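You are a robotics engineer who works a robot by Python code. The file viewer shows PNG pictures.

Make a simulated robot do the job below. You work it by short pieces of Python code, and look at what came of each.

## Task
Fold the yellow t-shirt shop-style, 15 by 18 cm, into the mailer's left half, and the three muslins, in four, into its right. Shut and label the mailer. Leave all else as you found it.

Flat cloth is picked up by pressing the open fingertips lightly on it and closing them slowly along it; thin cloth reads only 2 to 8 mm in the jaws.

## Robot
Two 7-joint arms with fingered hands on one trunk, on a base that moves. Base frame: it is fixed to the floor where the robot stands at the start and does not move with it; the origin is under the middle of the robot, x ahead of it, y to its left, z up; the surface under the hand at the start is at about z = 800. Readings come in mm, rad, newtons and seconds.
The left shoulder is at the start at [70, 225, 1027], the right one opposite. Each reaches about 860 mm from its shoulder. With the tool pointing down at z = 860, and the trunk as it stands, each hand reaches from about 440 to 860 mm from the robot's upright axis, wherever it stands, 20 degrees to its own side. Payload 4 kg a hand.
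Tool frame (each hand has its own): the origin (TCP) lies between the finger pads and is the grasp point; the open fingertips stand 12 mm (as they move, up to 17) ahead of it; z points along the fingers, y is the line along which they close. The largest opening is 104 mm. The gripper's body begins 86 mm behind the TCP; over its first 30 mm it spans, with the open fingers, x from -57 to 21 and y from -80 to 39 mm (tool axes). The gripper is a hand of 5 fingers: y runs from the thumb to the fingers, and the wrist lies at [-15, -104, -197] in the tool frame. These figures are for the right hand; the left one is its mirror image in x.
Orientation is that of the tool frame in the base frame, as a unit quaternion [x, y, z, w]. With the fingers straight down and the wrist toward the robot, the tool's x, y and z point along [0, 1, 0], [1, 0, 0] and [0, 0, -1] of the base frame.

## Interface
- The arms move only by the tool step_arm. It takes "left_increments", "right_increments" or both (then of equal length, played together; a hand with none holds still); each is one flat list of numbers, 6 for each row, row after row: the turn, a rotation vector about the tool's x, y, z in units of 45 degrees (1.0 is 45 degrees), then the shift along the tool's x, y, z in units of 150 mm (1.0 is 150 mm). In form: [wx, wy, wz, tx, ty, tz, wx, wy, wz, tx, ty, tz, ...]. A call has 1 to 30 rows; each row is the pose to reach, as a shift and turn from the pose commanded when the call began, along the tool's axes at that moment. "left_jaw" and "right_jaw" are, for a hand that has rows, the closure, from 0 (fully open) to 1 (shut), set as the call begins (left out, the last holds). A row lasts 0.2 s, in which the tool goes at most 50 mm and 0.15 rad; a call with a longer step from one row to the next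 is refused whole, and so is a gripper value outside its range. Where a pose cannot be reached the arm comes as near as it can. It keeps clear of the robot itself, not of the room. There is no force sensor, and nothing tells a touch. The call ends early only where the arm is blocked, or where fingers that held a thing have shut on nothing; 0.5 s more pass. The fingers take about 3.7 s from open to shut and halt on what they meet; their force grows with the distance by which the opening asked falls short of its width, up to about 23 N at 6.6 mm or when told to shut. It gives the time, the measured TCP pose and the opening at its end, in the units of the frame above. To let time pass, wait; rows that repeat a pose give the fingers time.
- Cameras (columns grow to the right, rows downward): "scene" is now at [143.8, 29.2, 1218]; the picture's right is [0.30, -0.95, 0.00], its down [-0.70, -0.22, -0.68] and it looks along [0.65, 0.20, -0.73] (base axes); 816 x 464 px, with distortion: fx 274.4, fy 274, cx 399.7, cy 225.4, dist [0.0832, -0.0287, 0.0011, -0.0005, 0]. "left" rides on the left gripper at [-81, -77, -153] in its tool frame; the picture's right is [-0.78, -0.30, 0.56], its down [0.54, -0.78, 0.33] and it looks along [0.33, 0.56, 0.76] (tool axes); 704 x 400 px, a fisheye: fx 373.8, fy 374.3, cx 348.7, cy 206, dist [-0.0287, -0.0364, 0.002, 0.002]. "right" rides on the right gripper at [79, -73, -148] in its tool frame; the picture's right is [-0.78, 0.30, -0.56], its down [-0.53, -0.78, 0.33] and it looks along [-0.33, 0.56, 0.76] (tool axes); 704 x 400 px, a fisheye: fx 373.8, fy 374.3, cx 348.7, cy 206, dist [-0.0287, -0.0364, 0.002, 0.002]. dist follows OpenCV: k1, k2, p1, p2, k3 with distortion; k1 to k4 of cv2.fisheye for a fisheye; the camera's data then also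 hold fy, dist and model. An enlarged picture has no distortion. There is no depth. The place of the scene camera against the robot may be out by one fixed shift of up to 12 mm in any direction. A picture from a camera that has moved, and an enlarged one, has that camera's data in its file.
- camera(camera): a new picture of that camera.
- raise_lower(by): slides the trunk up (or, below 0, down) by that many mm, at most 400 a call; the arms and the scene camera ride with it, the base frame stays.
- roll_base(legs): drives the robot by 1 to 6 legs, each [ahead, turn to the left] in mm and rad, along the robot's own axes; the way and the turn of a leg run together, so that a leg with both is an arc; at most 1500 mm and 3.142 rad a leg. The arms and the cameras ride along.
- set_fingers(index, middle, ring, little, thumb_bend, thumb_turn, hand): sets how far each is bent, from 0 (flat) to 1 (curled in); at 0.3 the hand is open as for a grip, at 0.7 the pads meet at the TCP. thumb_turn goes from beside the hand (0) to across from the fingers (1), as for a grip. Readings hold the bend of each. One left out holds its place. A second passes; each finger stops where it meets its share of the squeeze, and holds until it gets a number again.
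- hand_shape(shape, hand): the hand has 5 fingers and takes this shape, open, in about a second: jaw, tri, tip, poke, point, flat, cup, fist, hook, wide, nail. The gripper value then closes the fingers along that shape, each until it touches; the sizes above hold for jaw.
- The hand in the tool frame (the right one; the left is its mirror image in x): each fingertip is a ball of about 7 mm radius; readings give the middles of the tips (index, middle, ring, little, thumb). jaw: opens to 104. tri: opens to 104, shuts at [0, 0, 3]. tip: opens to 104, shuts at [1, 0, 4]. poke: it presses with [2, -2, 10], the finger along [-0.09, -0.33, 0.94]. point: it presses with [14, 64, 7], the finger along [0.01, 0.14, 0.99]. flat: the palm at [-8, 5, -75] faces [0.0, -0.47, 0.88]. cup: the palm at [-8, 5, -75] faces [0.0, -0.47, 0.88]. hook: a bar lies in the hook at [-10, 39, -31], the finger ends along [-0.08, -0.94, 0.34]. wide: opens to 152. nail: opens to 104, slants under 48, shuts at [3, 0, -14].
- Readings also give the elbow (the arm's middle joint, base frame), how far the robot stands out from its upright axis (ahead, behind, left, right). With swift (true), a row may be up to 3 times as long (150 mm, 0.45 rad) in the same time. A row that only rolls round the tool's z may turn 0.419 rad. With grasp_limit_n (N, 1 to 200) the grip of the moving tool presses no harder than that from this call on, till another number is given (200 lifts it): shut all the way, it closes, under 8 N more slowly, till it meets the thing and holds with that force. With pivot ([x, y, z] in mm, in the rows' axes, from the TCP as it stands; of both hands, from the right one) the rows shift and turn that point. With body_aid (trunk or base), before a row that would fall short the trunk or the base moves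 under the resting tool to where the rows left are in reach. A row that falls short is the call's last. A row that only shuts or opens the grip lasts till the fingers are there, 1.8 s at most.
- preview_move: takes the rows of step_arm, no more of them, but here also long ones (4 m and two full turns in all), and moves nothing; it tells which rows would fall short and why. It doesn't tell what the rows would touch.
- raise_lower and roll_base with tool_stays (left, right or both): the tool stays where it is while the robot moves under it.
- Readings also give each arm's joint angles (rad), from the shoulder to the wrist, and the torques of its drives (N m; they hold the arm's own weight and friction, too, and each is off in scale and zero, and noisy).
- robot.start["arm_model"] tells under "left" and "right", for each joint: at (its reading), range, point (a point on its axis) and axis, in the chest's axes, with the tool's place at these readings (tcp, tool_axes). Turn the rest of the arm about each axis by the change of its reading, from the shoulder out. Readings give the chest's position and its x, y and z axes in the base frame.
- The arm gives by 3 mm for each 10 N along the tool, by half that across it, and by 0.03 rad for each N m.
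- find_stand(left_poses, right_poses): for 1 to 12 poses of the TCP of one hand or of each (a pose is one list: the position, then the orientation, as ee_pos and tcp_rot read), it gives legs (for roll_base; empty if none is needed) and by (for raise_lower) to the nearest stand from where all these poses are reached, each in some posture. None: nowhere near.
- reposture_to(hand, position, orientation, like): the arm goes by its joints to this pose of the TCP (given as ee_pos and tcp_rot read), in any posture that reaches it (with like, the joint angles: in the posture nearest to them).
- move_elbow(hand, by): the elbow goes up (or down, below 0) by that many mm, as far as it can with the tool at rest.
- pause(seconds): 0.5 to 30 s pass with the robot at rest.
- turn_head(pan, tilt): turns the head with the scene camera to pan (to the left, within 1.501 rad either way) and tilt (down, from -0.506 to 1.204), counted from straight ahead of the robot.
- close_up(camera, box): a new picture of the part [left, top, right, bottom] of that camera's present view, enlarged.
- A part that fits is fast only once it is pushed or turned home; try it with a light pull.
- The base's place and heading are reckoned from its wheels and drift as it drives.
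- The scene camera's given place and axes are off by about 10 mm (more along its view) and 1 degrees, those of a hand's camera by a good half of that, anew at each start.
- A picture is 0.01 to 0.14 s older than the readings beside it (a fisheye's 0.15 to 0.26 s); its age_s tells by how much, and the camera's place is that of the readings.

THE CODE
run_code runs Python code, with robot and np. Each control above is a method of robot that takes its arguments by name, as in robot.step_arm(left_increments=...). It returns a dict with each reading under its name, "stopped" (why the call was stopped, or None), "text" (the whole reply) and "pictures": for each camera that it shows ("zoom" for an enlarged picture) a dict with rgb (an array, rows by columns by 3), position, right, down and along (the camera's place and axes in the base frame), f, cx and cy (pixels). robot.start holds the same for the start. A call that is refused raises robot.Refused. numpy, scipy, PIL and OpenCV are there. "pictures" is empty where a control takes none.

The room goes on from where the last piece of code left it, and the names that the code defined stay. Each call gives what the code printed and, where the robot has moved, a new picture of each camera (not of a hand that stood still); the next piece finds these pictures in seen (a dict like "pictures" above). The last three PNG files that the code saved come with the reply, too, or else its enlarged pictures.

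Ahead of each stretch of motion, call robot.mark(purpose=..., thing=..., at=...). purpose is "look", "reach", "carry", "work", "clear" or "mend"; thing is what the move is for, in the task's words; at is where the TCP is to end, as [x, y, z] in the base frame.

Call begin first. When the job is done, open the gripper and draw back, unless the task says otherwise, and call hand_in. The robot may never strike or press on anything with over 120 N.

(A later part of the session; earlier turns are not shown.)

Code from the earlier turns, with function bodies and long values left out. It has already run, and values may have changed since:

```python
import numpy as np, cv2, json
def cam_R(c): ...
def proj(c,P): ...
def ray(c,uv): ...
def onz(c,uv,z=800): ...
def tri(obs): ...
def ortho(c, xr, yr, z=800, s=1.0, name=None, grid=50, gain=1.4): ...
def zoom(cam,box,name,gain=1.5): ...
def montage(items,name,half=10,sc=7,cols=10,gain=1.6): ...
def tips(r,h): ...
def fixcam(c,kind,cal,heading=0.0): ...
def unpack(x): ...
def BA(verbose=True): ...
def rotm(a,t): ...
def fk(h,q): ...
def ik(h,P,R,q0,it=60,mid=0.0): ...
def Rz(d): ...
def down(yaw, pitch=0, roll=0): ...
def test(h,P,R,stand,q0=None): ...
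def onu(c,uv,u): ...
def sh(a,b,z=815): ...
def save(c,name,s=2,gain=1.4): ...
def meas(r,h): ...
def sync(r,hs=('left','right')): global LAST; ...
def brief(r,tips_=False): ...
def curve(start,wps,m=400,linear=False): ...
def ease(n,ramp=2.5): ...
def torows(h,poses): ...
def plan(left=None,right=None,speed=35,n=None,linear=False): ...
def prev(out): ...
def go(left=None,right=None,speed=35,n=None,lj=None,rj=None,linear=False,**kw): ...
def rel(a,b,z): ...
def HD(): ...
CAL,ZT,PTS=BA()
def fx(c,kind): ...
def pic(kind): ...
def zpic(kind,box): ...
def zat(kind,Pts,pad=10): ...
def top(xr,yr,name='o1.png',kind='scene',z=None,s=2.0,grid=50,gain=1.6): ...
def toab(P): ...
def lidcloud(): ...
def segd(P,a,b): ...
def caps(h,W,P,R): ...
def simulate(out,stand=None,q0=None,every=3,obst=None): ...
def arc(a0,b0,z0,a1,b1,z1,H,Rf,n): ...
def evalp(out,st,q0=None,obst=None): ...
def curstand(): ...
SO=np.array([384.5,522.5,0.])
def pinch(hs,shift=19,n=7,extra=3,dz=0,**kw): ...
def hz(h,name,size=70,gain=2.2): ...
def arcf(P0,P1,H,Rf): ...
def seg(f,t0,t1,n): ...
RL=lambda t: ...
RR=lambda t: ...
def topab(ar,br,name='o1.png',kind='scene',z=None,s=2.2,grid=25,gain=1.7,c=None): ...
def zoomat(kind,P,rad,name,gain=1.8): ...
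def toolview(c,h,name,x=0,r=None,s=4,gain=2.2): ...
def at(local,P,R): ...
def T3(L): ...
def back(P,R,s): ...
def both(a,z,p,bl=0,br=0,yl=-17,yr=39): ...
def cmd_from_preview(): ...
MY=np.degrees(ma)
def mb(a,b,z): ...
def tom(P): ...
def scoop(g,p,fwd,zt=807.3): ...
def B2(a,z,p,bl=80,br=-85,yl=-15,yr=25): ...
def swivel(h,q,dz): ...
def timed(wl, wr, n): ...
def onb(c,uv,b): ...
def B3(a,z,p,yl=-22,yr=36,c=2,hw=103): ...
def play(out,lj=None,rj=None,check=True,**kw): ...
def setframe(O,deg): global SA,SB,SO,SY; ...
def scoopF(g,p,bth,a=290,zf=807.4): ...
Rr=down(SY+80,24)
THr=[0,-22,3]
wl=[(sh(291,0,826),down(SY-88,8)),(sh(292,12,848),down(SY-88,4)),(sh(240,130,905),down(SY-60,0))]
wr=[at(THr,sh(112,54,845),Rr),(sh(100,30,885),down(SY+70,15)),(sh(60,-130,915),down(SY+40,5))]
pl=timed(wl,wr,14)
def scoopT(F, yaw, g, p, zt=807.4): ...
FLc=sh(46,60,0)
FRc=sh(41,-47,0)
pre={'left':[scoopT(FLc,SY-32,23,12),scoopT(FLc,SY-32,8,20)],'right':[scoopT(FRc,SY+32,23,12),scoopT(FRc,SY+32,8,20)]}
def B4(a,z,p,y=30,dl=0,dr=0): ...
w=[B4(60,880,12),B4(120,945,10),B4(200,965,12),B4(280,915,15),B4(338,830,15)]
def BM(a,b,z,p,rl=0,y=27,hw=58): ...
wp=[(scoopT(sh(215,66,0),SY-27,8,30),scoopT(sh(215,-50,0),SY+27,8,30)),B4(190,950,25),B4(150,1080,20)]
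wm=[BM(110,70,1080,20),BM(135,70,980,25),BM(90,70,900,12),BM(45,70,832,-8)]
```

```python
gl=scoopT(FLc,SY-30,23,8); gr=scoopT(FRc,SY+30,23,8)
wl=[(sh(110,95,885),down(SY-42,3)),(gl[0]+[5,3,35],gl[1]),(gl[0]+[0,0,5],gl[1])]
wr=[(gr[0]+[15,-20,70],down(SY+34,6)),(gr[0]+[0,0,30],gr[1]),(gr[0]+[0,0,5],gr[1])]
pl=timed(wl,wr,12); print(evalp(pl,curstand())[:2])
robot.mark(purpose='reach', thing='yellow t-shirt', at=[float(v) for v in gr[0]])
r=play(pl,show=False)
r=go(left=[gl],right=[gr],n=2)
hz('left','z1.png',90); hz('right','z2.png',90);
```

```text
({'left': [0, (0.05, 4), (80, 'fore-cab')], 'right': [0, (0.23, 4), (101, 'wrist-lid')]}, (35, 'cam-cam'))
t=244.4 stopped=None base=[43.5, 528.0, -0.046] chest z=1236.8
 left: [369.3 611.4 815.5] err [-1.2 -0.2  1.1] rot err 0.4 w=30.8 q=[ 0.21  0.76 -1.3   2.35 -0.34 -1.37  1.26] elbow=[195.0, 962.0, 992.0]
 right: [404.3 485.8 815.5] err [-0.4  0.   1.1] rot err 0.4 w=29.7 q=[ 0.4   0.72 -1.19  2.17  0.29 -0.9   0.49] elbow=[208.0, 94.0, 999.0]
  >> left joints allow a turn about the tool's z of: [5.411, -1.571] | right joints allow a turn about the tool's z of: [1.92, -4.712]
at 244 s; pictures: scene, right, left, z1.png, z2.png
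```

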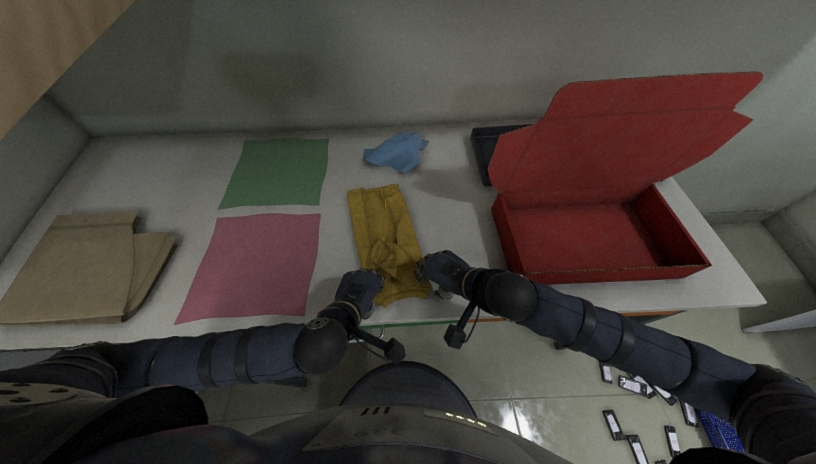

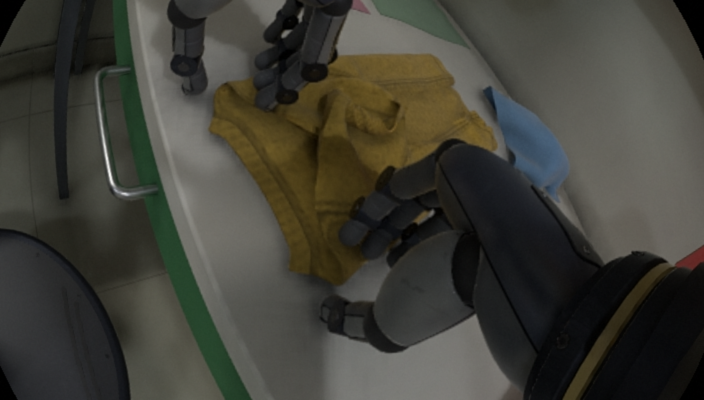

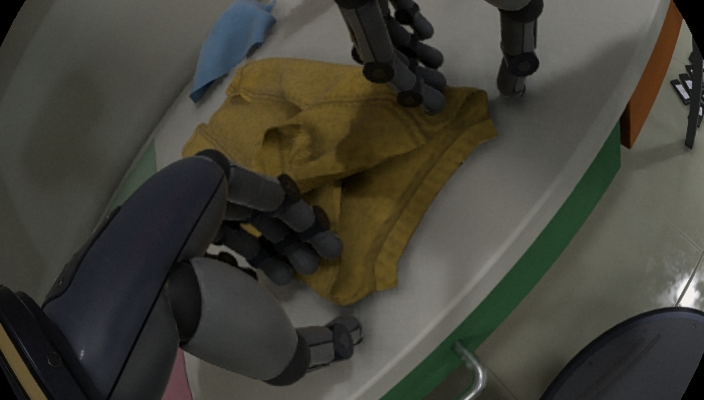

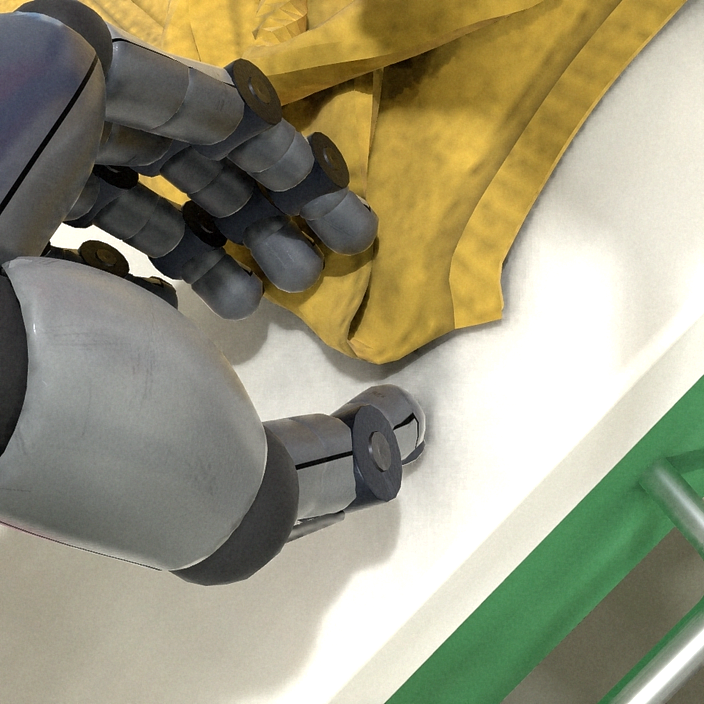

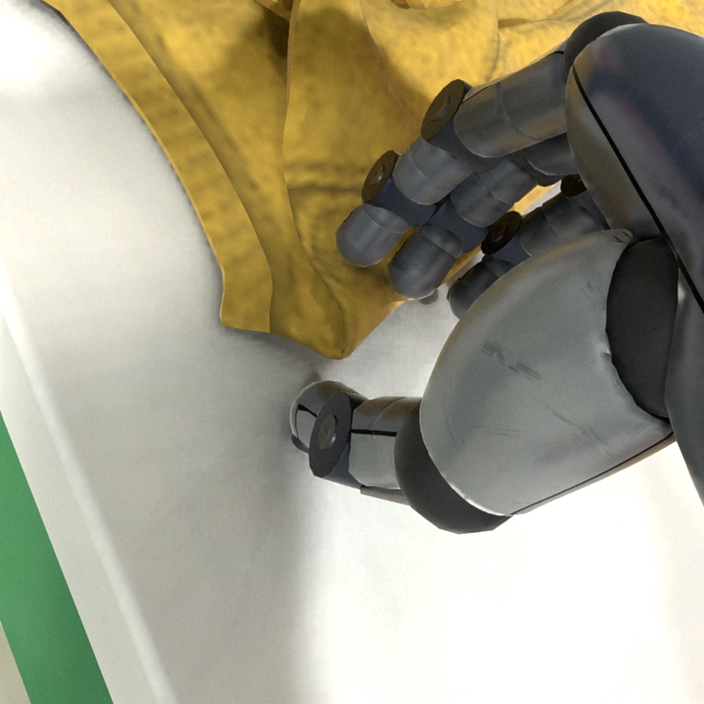

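```python
ts=[.17,.36,.55,.74,.9,1,1]
robot.mark(purpose='work', thing='yellow t-shirt', at=[float(v) for v in sh(333,-53,830)])
r=play({'left':[scoopT(FLc,SY-30,23-15*t,8+10*t) for t in ts],'right':[scoopT(FRc,SY+30,23-15*t,8+10*t) for t in ts]},lj=1,rj=1,tips_=True)
w=[B4(52,850,15,dl=-2,dr=2),B4(85,900,12),B4(135,940,10,dl=1,dr=-1),B4(200,957,12,dl=2,dr=-1),B4(270,930,15,dl=3),B4(312,880,16,dl=4,dr=1)]
pl=timed([x[0] for x in w],[x[1] for x in w],24); print(evalp(pl,curstand())[:2]); r=play(pl,tips_=True)
topab((125,420),(-150,150),z=ZT+10);
```

```text
t=246.3 stopped=None base=[43.5, 528.0, -0.046] chest z=1235.4
 left: [383.4 608.3 815.7] err [-1.3 -0.2  2.2] rot err 0.3 w=0.0 q=[ 0.17  0.78 -1.34  2.3  -0.6  -1.28  1.36] elbow=[185.0, 965.0, 991.0]
    tips [[-6.0, 4.9, 4.5], [11.2, 2.9, 6.7], [26.6, 0.2, 0.0], [42.2, 2.4, -12.1], [-0.8, -5.9, 4.1]] bend [0.7, 0.7, 0.72, 0.72, 0.7, 1.0]
 right: [413.7 495.7 814.5] err [-0.8 -0.8  1. ] rot err 0.2 w=0.0 q=[ 0.28  0.73 -1.14  2.13  0.12 -0.67  0.53] elbow=[179.0, 90.0, 991.0]
    tips [[11.3, 2.2, 3.5], [-10.2, -0.2, 3.3], [-27.9, 0.4, -0.3], [-43.0, 1.7, -12.2], [-0.6, -2.0, 2.8]] bend [0.69, 0.72, 0.72, 0.72, 0.7, 1.0]
  >> left joints allow a turn about the tool's z of: [1.92, -1.745] | right joints allow a turn about the tool's z of: [1.571, -0.873]
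({'left': [0, (0.03, 4), (111, 'upper-cab')], 'right': [0, (0.3, 4), (44, 'wrist-lid')]}, (32, 'cam-cam'))
t=251.9 stopped=None base=[43.5, 528.0, -0.046] chest z=1235.8
 left: [643.8 694.8 879.3] err [-0.3 -0.8 -0.7] rot err 0.4 w=0.0 q=[ 0.61  0.81 -0.95  1.85  0.28 -0.9   0.89] elbow=[286.1, 971.0, 1047.0]
    tips [[-6.4, 3.9, 4.5], [11.7, 1.3, 5.5], [26.6, 0.2, 0.0], [42.2, 2.4, -12.1], [-0.6, -3.3, 3.3]] bend [0.71, 0.71, 0.72, 0.72, 0.7, 1.0]
 right: [675.9 577.4 879. ] err [ 0.1 -0.3 -1. ] rot err 0.3 w=0.0 q=[ 0.89  0.23 -1.1   1.29  0.85 -0.7   0.02] elbow=[365.0, 232.0, 1039.0]
    tips [[7.2, 4.3, 5.2], [-9.1, 1.5, 4.4], [-27.9, 0.4, -0.3], [-43.0, 1.7, -12.2], [-0.6, -0.4, 0.9]] bend [0.68, 0.71, 0.72, 0.72, 0.7, 1.0]
  >> left joints allow a turn about the tool's z of: [0.698, -2.094] | right joints allow a turn about the tool's z of: [1.396, -1.222]
at 252 s; pictures: scene, right, left, o1.png
```

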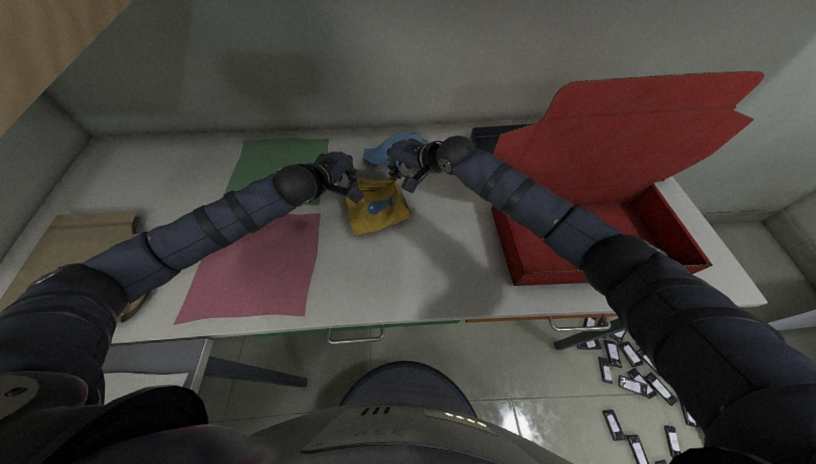

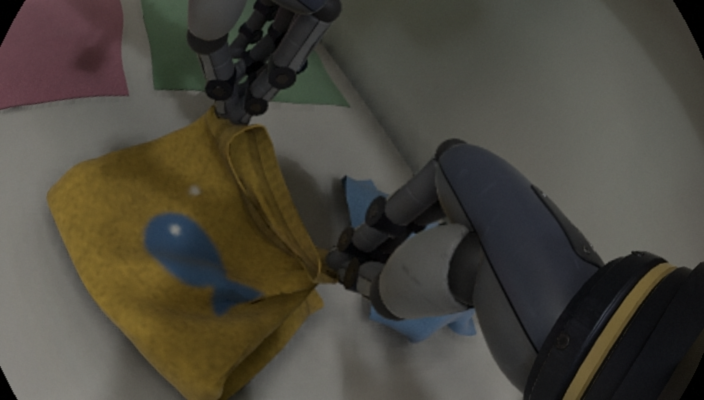

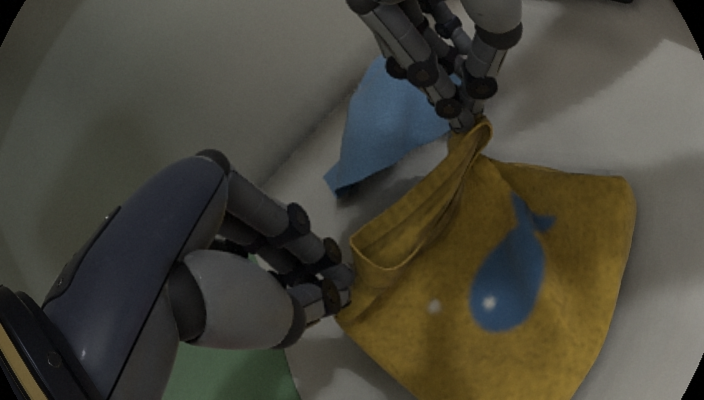

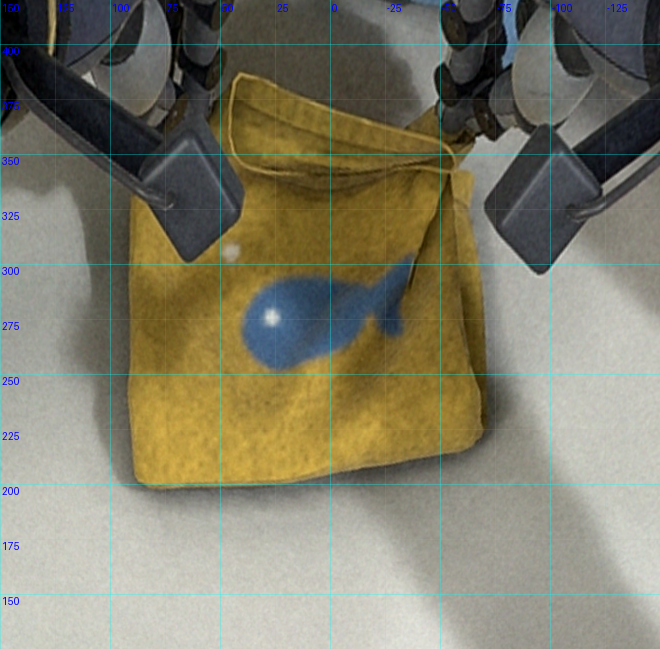

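```python
wl=[(sh(336,72,852),down(SY-28,17)),(sh(350,73,829),down(SY-27,18))]
wr=[(sh(316,-53,852),down(SY+28,17)),(sh(326,-54,829),down(SY+27,18))]
r=play(timed(wl,wr,7),tips_=True)
topab((125,420),(-150,150),z=ZT+12); hz('left','z1.png',130); hz('right','z2.png',130);
```

```text
t=253.8 stopped=None base=[43.5, 528.0, -0.046] chest z=1235.5
 left: [678.6 709.6 829.4] err [-0.9 -0.3  0.4] rot err 0.4 w=0.0 q=[ 0.57  0.72 -0.93  1.63  0.16 -0.75  0.92] elbow=[288.0, 949.0, 1024.0]
    tips [[-7.6, 4.1, 4.0], [11.7, 1.3, 5.5], [26.6, 0.2, 0.0], [42.2, 2.4, -12.1], [-0.6, -3.3, 3.3]] bend [0.7, 0.71, 0.72, 0.72, 0.7, 1.0]
 right: [693.9 581.3 828.6] err [-0.6 -0.2 -0.4] rot err 0.2 w=0.0 q=[ 0.85  0.16 -1.13  1.1   0.83 -0.52 -0.01] elbow=[360.0, 255.0, 1026.0]
    tips [[7.2, 4.3, 5.2], [-9.1, 1.5, 4.4], [-27.9, 0.4, -0.3], [-43.0, 1.7, -12.2], [-0.6, -0.4, 0.9]] bend [0.68, 0.71, 0.72, 0.72, 0.7, 1.0]
  >> left joints allow a turn about the tool's z of: [0.524, -3.142] | right joints allow a turn about the tool's z of: [1.047, -0.175]
at 254 s; pictures: scene, right, left, o1.png, z1.png, z2.png
```

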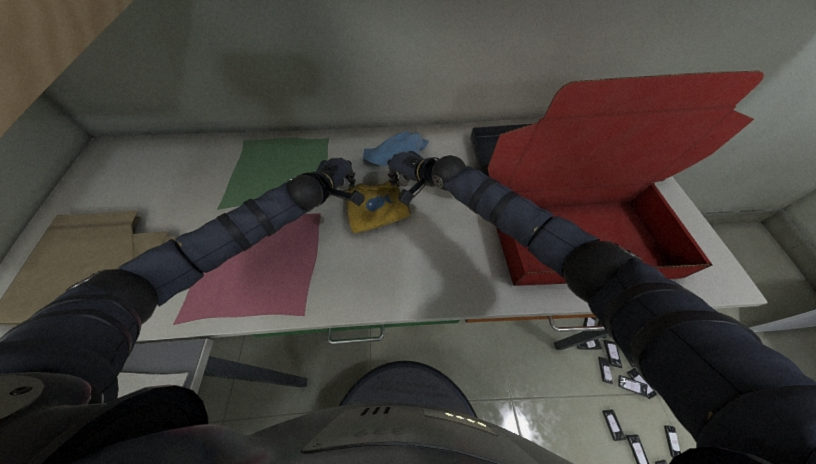

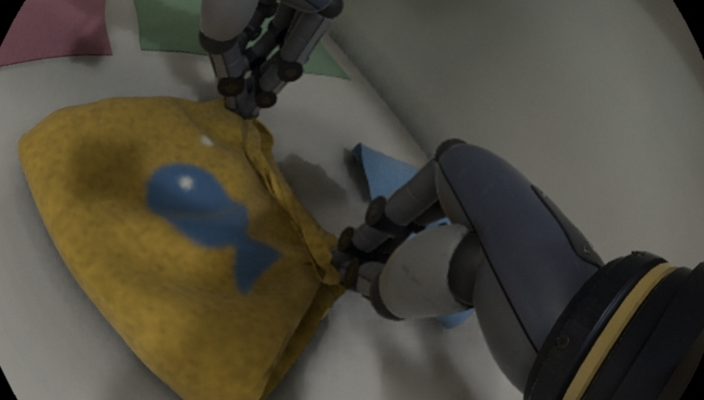

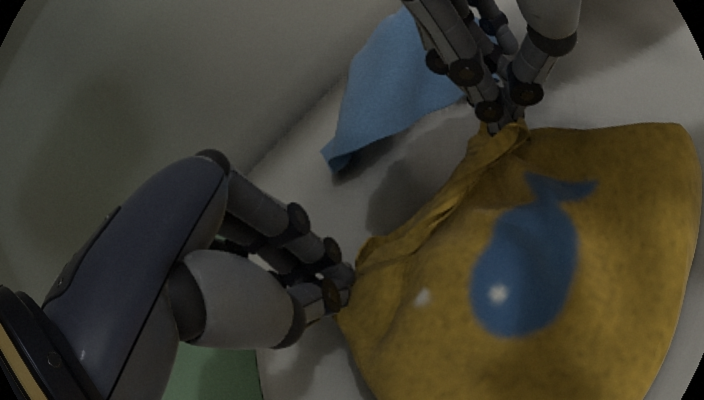

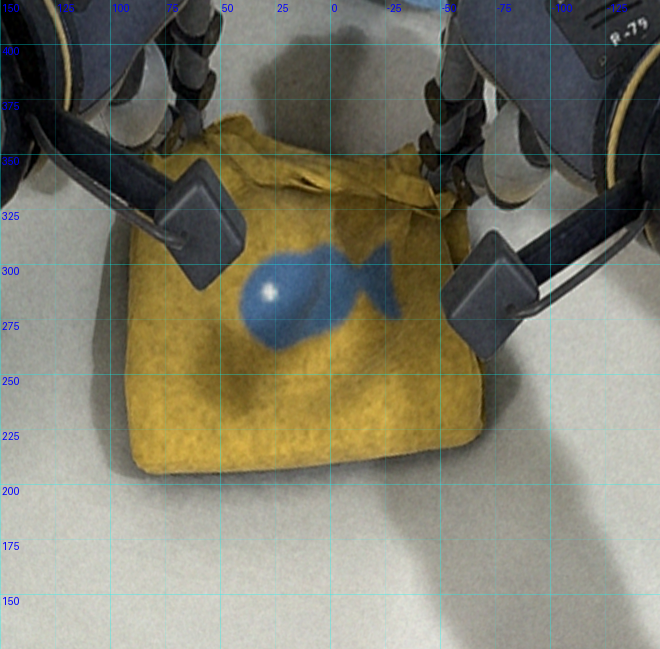

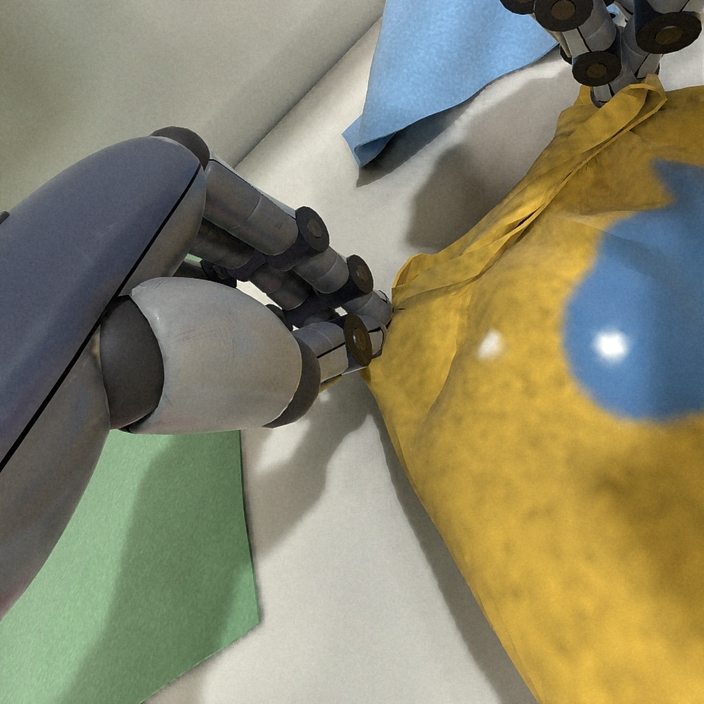

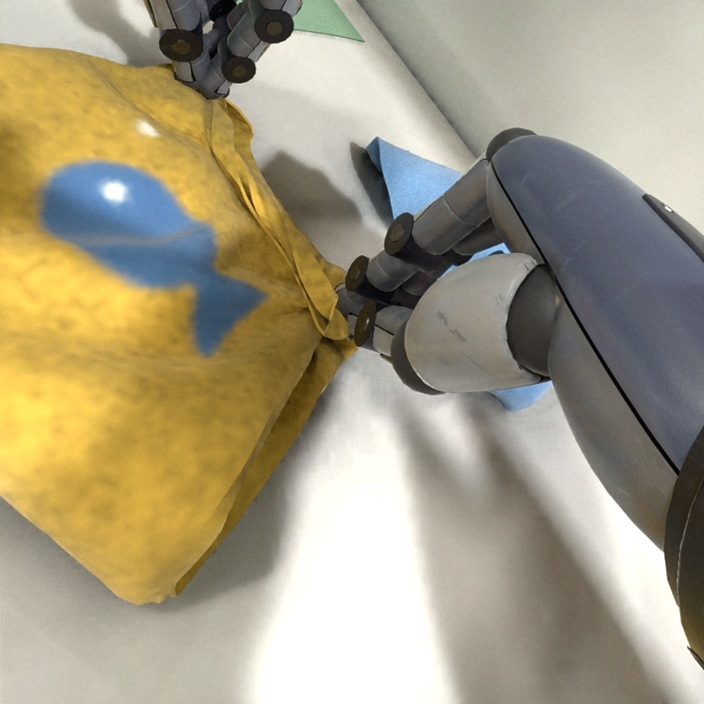

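```python
wl=[(sh(364,74,826),down(SY-26,20))]; wr=[(sh(350,-55,827),down(SY+26,20))]
r=play(timed(wl,wr,5),show=False)
topab((150,440),(-150,150),z=ZT+12,name='o2.png')
wl=[(sh(392,72,829),down(SY-22,24))]; wr=[(sh(386,-52,830),down(SY+22,24))]
robot.mark(purpose='clear', thing='yellow t-shirt', at=[float(v) for v in sh(200,-90,910)])
r=play(timed(wl,wr,6),lj=0.72,rj=0.72,show=False)
wl=[(sh(398,78,862),down(SY-22,24)),(sh(330,130,905),down(SY-25,24)),(sh(215,140,905),down(SY-27,24))]
wr=[(sh(392,-55,865),down(SY+20,24)),(sh(320,-70,910),down(SY+20,24)),(sh(190,-110,905),down(SY+25,24))]
pl=timed(wl,wr,12); print(evalp(pl,curstand())[:2]); r=play(pl)
topab((150,440),(-150,150),z=ZT+12);
```

```text
({'left': [0, (0.23, 4), (119, 'upper-cab')], 'right': [0, (0.4, 2), (44, 'fore-lid')]}, (22, 'cam-cam'))
t=260.0 stopped=None base=[43.5, 527.9, -0.046] chest z=1236.6
 left: [530.5 732.6 905.5] err [-0.1 -0.8  0.5] rot err 0.1 w=29.7 q=[ 0.19  1.08 -0.79  2.29 -0.13 -0.93  1.23] elbow=[187.0, 1033.0, 1075.0]
 right: [581.4 486.8 904.8] err [-0.1 -0.6 -0.2] rot err 0.2 w=29.0 q=[ 0.56  0.59 -0.93  1.89  0.57 -0.7   0.26] elbow=[262.0, 123.0, 1004.0]
  >> left joints allow a turn about the tool's z of: [0.698, -1.92] | right joints allow a turn about the tool's z of: [1.396, -3.665]
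at 260 s; pictures: scene, right, left, o2.png, o1.png
```

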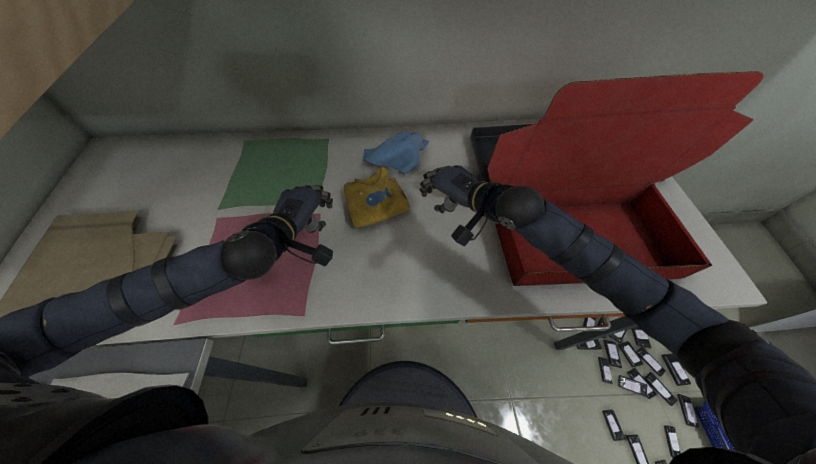

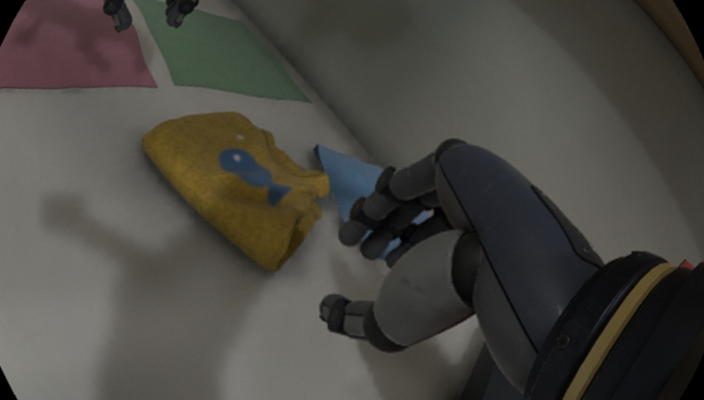

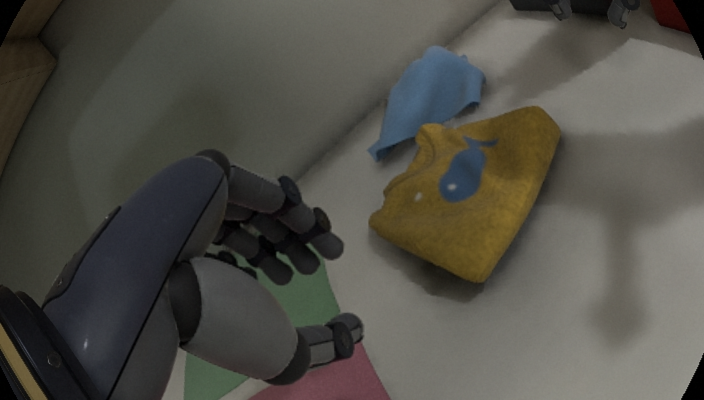

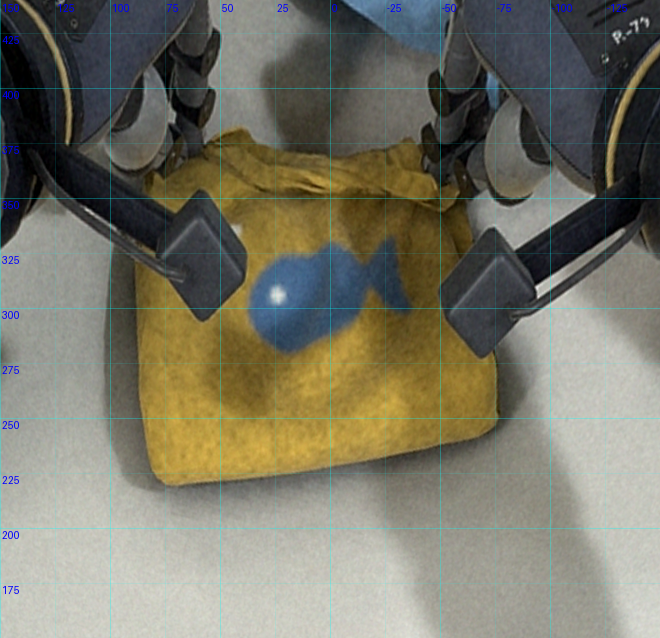

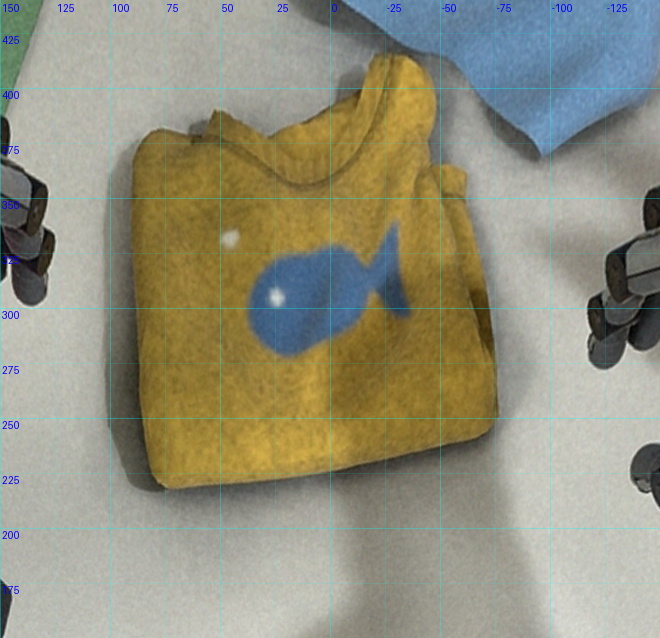

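```python
c=pic('scene'); save(c,'s.png',2)
```

```text
at 260 s; pictures: s.png
```

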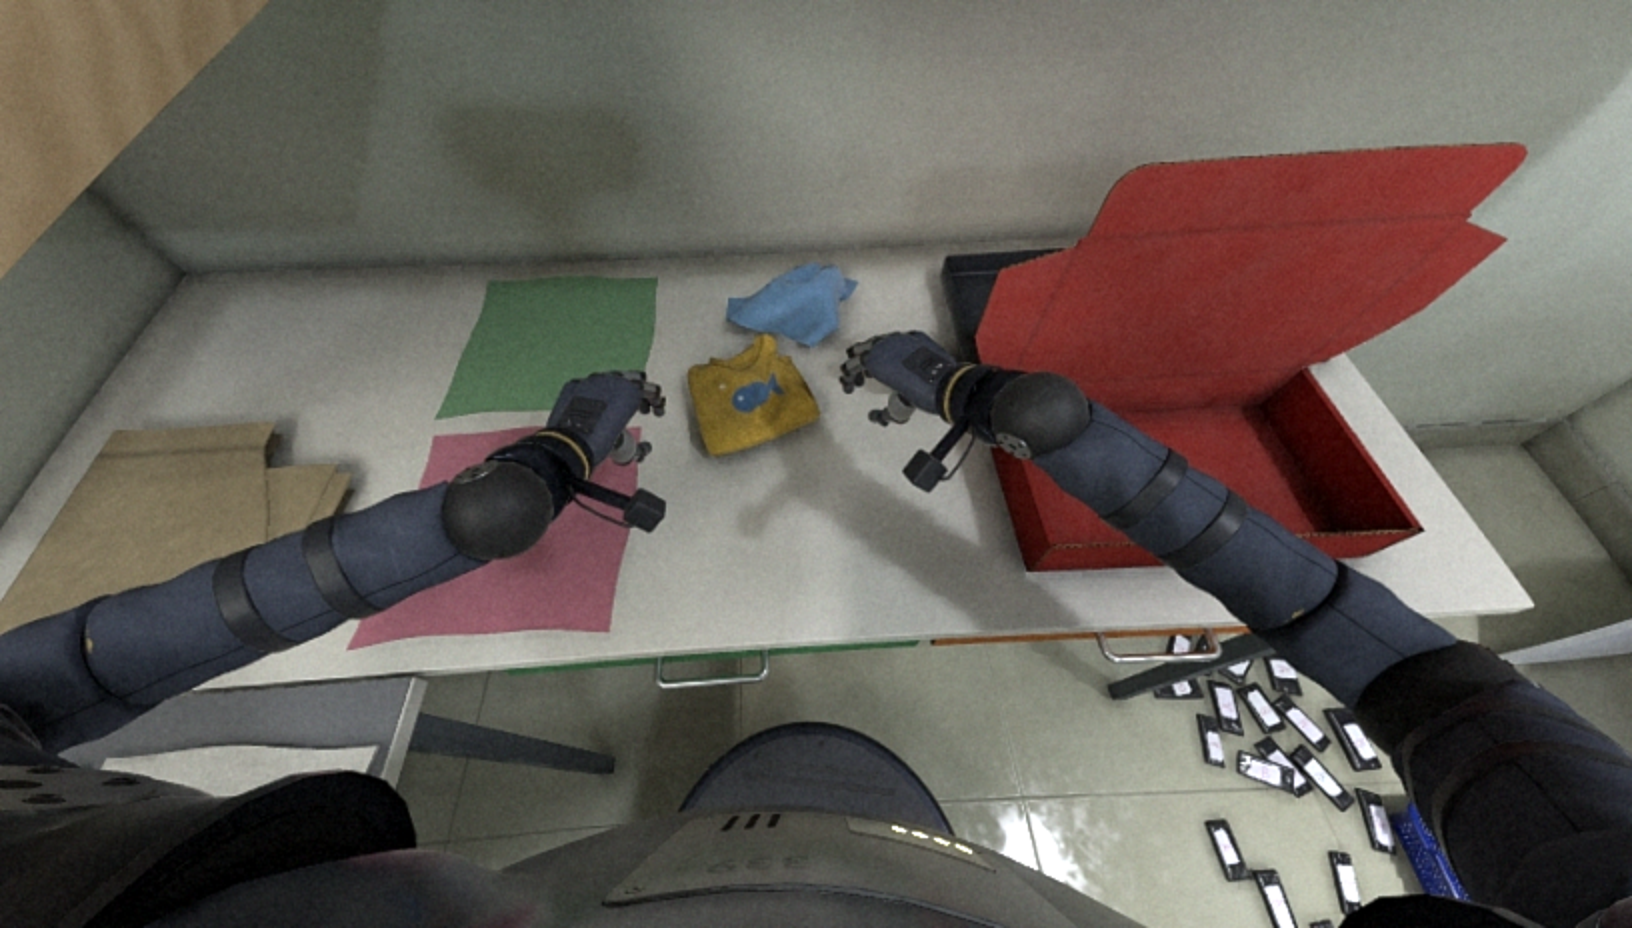

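```python
Pc=sh(305,5,815); print(Pc)
cS=zoomat('scene',Pc,150,'a.png')
cL=zoomat('left',Pc,150,'b.png')
cR=zoomat('right',Pc,150,'c.png')
```

```text
[656.858 631.508 815.   ]
at 260 s; pictures: a.png, b.png, c.png
```

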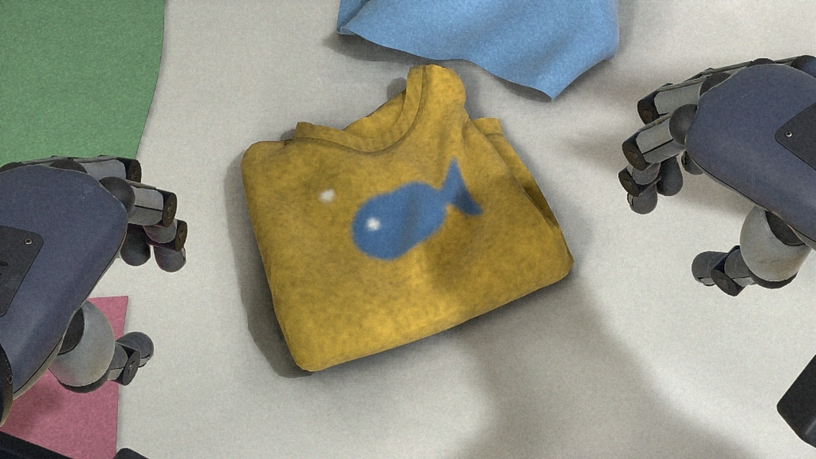

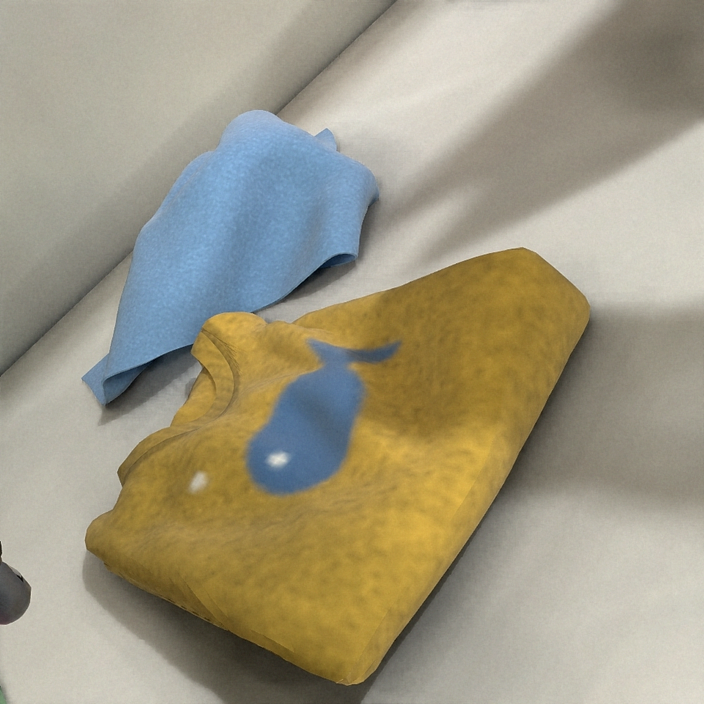

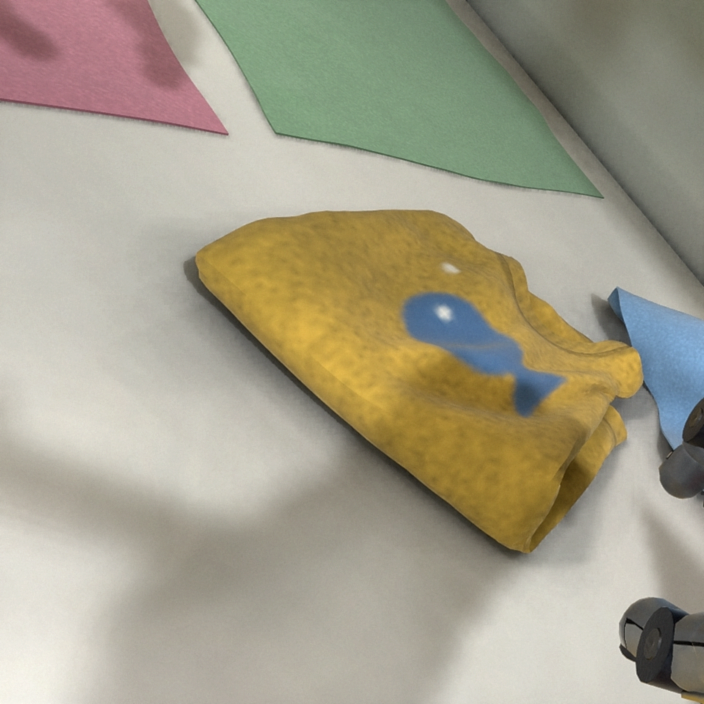

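```python
T3([('eye',[(cS,(374,224)),(cL,(277,459)),(cR,(444,313))]),
('bubble',[(cS,(327,196)),(cL,(198,482)),(cR,(451,268))]),
('tail1',[(cS,(483,212)),(cL,(401,342)),(cR,(521,417))]),
('tail2',[(cS,(455,158)),(cL,(308,340)),(cR,(565,377))]),
('rcollar',[(cS,(412,67)),(cL,(193,348)),(cR,(637,352))]),
('lcollar',[(cS,(299,123)),(cL,(118,475)),(cR,(517,258))]),
('hemR',[(cS,(499,120)),(cR,(627,432))]),
('foldR',[(cS,(573,262)),(cL,(590,312)),(cR,(528,552))]),
('foldL',[(cS,(310,372)),(cL,(357,684)),(cR,(196,258))]),
('lshoulder',[(cS,(243,152)),(cL,(87,540)),(cR,(440,212))]),
('rshoulder',[(cS,(465,100)),(cR,(625,397))]),
('neckfront',[(cS,(365,150)),(cL,(215,415)),(cR,(535,330))]),
])
topab((180,440),(-130,130),'a.png',z=825)
```

```text
eye ab [292.6  25.8] xyz [638.9 647.6 826.3] [1.3 0.8 0.6]
bubble ab [316.6  46.7] xyz [655.5 674.8 828.8] [0.9 0.9 0.7]
tail1 ab [284.2 -33.1] xyz [648.4 589.  825.8] [2.  0.5 1.5]
tail2 ab [324.2 -26.6] xyz [684.6 607.1 828.8] [1.6 1.  1. ]
rcollar ab [416.6 -23.8] xyz [771.9 637.4 814.1] [3.2 1.4 4.5]
lcollar ab [385.3  53.1] xyz [719.1 701.4 817.3] [1.7 2.6 3. ]
hemR ab [360.3 -61.4] xyz [729.5 584.7 811.2] [0.8 0.8]
foldR ab [254.5 -76.9] xyz [633.2 538.2 801.8] [2.5 4.  1.9]
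foldL ab [213.3  77.1] xyz [547.8 672.9 819.8] [2.5 2.6 1.8]
lshoulder ab [362.6  88.4] xyz [686.9 728.3 820.7] [4.2 1.7 3. ]
rshoulder ab [378.4 -45.5] xyz [742.  605.3 814.1] [0.6 0.6]
neckfront ab [357.6  13.2] xyz [704.6 655.1 814.3] [5.2 2.7 2.8]
at 260 s; pictures: a.png
```

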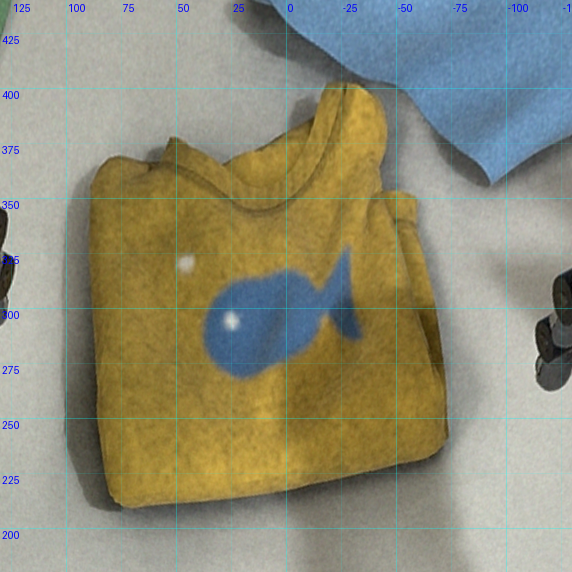

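```python
O=sh(226,3,0); print(O)
SYold=SY
setframe(O,SYold+10); print(SO,SY)
topab((-40,210),(-120,120),'a.png',z=820)
st0=curstand(); print(st0)
def pickposes(g,p,fa=24,hw=57,y=27,dz=0):
    o=[]
    for s in (1,-1):
        P,R=scoopT(sh(fa,s*(hw-4))[:2],SY-s*y,g,p); o.append((P+[0,0,dz],R))
    return o
def H2(C,yaw,p,y=27,hw=57):
    C=np.array(C,float); B=np.array([-np.sin(np.radians(yaw)),np.cos(np.radians(yaw)),0])
    return (C+B*hw,down(yaw-y,p)),(C-B*hw,down(yaw+y,p))
def mk(L): return {'left':[x[0] for x in L],'right':[x[1] for x in L]}
pk=[pickposes(23,14,dz=40),pickposes(23,14),pickposes(8,24)]
for hd in (-2.6,-8,-14):
    print(hd,evalp(mk(pk),(st0[0],st0[1],hd,st0[3]))[:2])
for C,yaw,p in [((600,610,1060),25,30),((580,570,1060),15,30),((560,520,1060),10,30),((540,500,1060),10,45),((560,460,1060),5,40)]:
    print(C,yaw,p,evalp(mk(pk+[H2(C,yaw,p)]),st0)[:2])
lay=[BM(110,160,1060,30),BM(150,84,1060,30),BM(175,84,1010,30),BM(150,84,950,28),BM(90,84,890,22),BM(35,84,866,18)]
for hd in (-2.6,-10,-15,-20,-25,-30):
    print(hd,evalp(mk(lay),(st0[0],st0[1],hd,st0[3]))[:2])
```

```text
[582.071 605.975   0.   ]
[582.071 605.975   0.   ] 27.4
(48.5, 528.7, np.float64(-2.573423774989195), 1236.6)
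-2.6 ({'left': [0, (0.43, 4), (152, 'upper-cab')], 'right': [0, (0.76, 2), (51, 'wrist-lid')]}, (32, 'cam-cam'))
-8 ({'left': [0, (0.37, 4), (134, 'upper-cab')], 'right': [0, (0.64, 2), (51, 'wrist-lid')]}, (32, 'cam-cam'))
-14 ({'left': [0, (0.3, 4), (111, 'upper-cab')], 'right': [0, (0.5, 2), (51, 'wrist-lid')]}, (32, 'cam-cam'))
(600, 610, 1060) 25 30 ({'left': [0, (0.13, 4), (117, 'fore-cab')], 'right': [0, (0.7, 4), (51, 'wrist-lid')]}, (32, 'cam-cam'))
(580, 570, 1060) 15 30 ({'left': [0, (0.12, 4), (115, 'fore-cab')], 'right': [0, (0.47, 4), (51, 'wrist-lid')]}, (32, 'cam-cam'))
(560, 520, 1060) 10 30 ({'left': [0, (0.12, 4), (122, 'upper-cab')], 'right': [0, (0.32, 4), (51, 'wrist-lid')]}, (32, 'cam-cam'))
(540, 500, 1060) 10 45 ({'left': [0, (0.08, 4), (148, 'upper-cab')], 'right': [0, (0.22, 4), (51, 'wrist-lid')]}, (32, 'cam-cam'))
(560, 460, 1060) 5 40 ({'left': [0, (0.2, 4), (137, 'upper-cab')], 'right': [0, (0.23, 4), (43, 'fing-lid')]}, (32, 'cam-cam'))
-2.6 ({'left': [0, (0.12, 2), (8, 'fing-lid')], 'right': [0, (0.39, 4), (11, 'fing-lid')]}, (29, 'cam-cam'))
-10 ({'left': [0, (0.23, 2), (8, 'fing-lid')], 'right': [0, (0.47, 4), (11, 'fing-lid')]}, (29, 'cam-cam'))
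-15 ({'left': [0, (0.29, 2), (8, 'fing-lid')], 'right': [0, (0.53, 4), (11, 'fing-lid')]}, (29, 'cam-cam'))
-20 ({'left': [0, (0.25, 6), (8, 'fing-lid')], 'right': [0, (0.6, 4), (11, 'fing-lid')]}, (29, 'cam-cam'))
-25 ({'left': [0, (0.2, 6), (8, 'fing-lid')], 'right': [0, (0.68, 4), (11, 'fing-lid')]}, (29, 'cam-cam'))
-30 ({'left': [0, (0.15, 6), (8, 'fing-lid')], 'right': [0, (0.76, 4), (11, 'fing-lid')]}, (29, 'cam-cam'))
at 260 s; pictures: a.png
```

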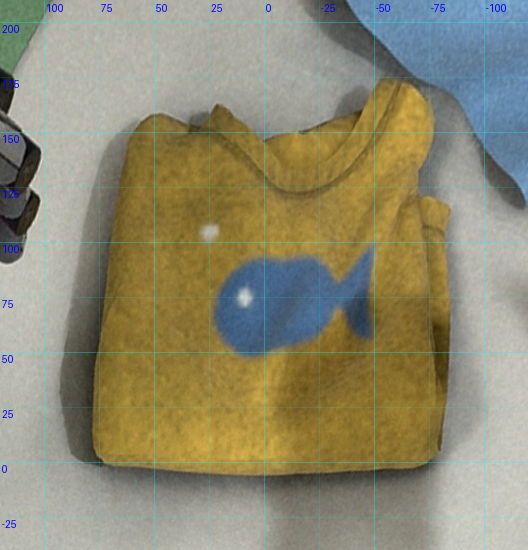

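```python
st0=curstand()
path=pk+[H2((610,615,930),27,30),H2((600,590,1050),22,30),H2((545,470,1065),10,30),BM(95,190,1065,30),BM(140,100,1060,30),BM(175,84,1020,30),BM(150,84,950,28),BM(90,84,890,22),BM(35,84,866,18)]
print(prev(mk(path)))
simulate(mk(path),every=1)
print(tom((545,470,0)))
```

```text
every row is in reach
left fingertips at the last pose, as now bent (base frame): [[479.0, 242.0, 868.0], [485.0, 258.0, 868.0], [490.0, 274.0, 872.0], [493.0, 288.0, 884.0], [441.0, 263.0, 856.0]]
right fingertips at the last pose, as now bent (base frame): [[488.0, 157.0, 869.0], [498.0, 143.0, 869.0], [506.0, 129.0, 873.0], [513.0, 114.0, 885.0], [456.0, 128.0, 857.0]]
 0 | l e0 m0.43(q4) elb[242. 940. 991.] clr 152 upper-cab | r e0 m0.79(q2) elb[ 340.  183. 1033.] clr 51 wrist-lid | arms 32 cam-cam
 1 | l e0 m0.53(q4) elb[232. 935. 983.] clr 159 upper-cab | r e0 m0.76(q2) elb[ 334.  192. 1021.] clr 51 wrist-lid | arms 32 cam-cam
 2 | l e0 m0.58(q4) elb[215. 931. 974.] clr 166 upper-cab | r e0 m0.77(q2) elb[ 323.  190. 1011.] clr 53 wrist-lid | arms 38 cam-cam
 3 | l e0 m0.34(q4) elb[240. 945. 994.] clr 152 upper-cab | r e0 m0.83(q2) elb[ 332.  169. 1032.] clr 42 wrist-lid | arms 48 cam-cam
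 4 | l e0 m0.16(q4) elb[ 301.  932. 1021.] clr 123 upper-cab | r e0 m0.65(q4) elb[ 341.  146. 1060.] clr 81 wrist-lid | arms 48 cam-cam
 5 | l e0 m0.16(q4) elb[ 343.  850. 1005.] clr 131 upper-cab | r e0 m0.25(q4) elb[ 248.   48. 1075.] clr 56 fing-lid | arms 48 cam-cam
 6 | l e0 m0.35(q2) elb[ 365.  705. 1010.] clr 94 fing-lid | r e0 m0.27(q4) elb[ 114.  -30. 1231.] clr 92 fing-lid | arms 50 cam-cam
 7 | l e0 m0.17(q2) elb[ 377.  645. 1046.] clr 49 fing-lid | r e0 m0.63(q4) elb[ 127.  -28. 1204.] clr 46 fing-lid | arms 50 cam-cam
 8 | l e0 m0.17(q2) elb[ 379.  645. 1049.] clr 13 fing-lid | r e0 m0.81(q4) elb[ 157.  -14. 1147.] clr 11 fing-lid | arms 50 cam-cam
 9 | l e0 m0.19(q2) elb[ 361.  650. 1024.] clr 37 fing-lid | r e0 m0.80(q5) elb[ 140.  -11. 1131.] clr 35 fing-lid | arms 47 cam-cam
10 | l e0 m0.16(q2) elb[ 333.  644. 1000.] clr 20 fing-lid | r e0 m0.74(q5) elb[ 109.  -17. 1145.] clr 70 wrist-lid | arms 37 cam-cam
11 | l e0 m0.13(q2) elb[312. 636. 987.] clr 8 fing-lid | r e0 m0.59(q5) elb[  86.  -24. 1176.] clr 19 fing-lid | arms 29 cam-cam
[140.896 346.436]
at 260 s; pictures: scene
```

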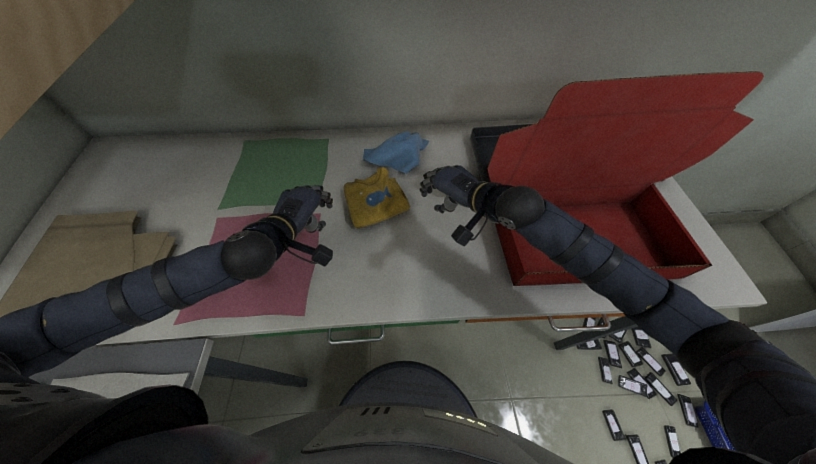

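```python
pk0=pickposes(23,7,fa=22,hw=57,y=28)
print([p[0].round(1) for p in pk0], np.linalg.norm(pk0[0][0]-pk0[1][0]))
hov=[(P+[0,0,30],R) for P,R in pk0]
out=plan(left=[(hov[0][0]+[-10,20,35],hov[0][1]),hov[0]],right=[(hov[1][0]+[0,-20,35],hov[1][1]),hov[1]],speed=30)
print(evalp(out,curstand())[:2], len(out['left']))
robot.mark(purpose='reach',thing='yellow t-shirt',at=list(map(float,pk0[0][0])))
r=play(out,tips_=True)
cS=zoomat('scene',sh(40,0,815),130,'a.png'); hz('left','b.png'); hz('right','c.png')
```

```text
[array([553.9, 663.4, 814. ]), array([612.8, 549.9, 814. ])] 127.8695487280072
({'left': [0, (0.23, 4), (138, 'upper-cab')], 'right': [0, (0.64, 4), (38, 'wrist-lid')]}, (22, 'cam-cam')) 8
t=262.0 stopped=None base=[43.5, 527.9, -0.046] chest z=1236.2
 left: [553.2 663.  844.1] err [-0.7 -0.4  0.1] rot err 0.2 w=29.7 q=[ 0.44  0.68 -0.93  2.04  0.09 -1.32  1.08] elbow=[261.0, 941.0, 1001.0]
    tips [[-6.0, 22.0, 4.7], [11.5, 22.1, 3.5], [27.9, 22.1, -0.2], [42.3, 23.8, -11.6], [0.5, -22.5, 3.1]] bend [0.58, 0.59, 0.59, 0.59, 0.58, 1.0]
 right: [612.6 549.4 843. ] err [-0.2 -0.5 -1. ] rot err 0.3 w=29.0 q=[ 0.86  0.33 -1.17  1.43  0.95 -0.82 -0.08] elbow=[351.1, 201.0, 1035.0]
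    tips [[6.0, 20.9, 3.8], [-10.9, 21.7, 3.4], [-27.4, 21.6, 0.1], [-42.9, 23.7, -12.3], [0.0, -23.1, 2.8]] bend [0.59, 0.59, 0.59, 0.59, 0.59, 1.0]
  >> left joints allow a turn about the tool's z of: [4.189, -1.396] | right joints allow a turn about the tool's z of: [1.745, -1.396]
at 262 s; pictures: scene, right, left, a.png, b.png, c.png
```

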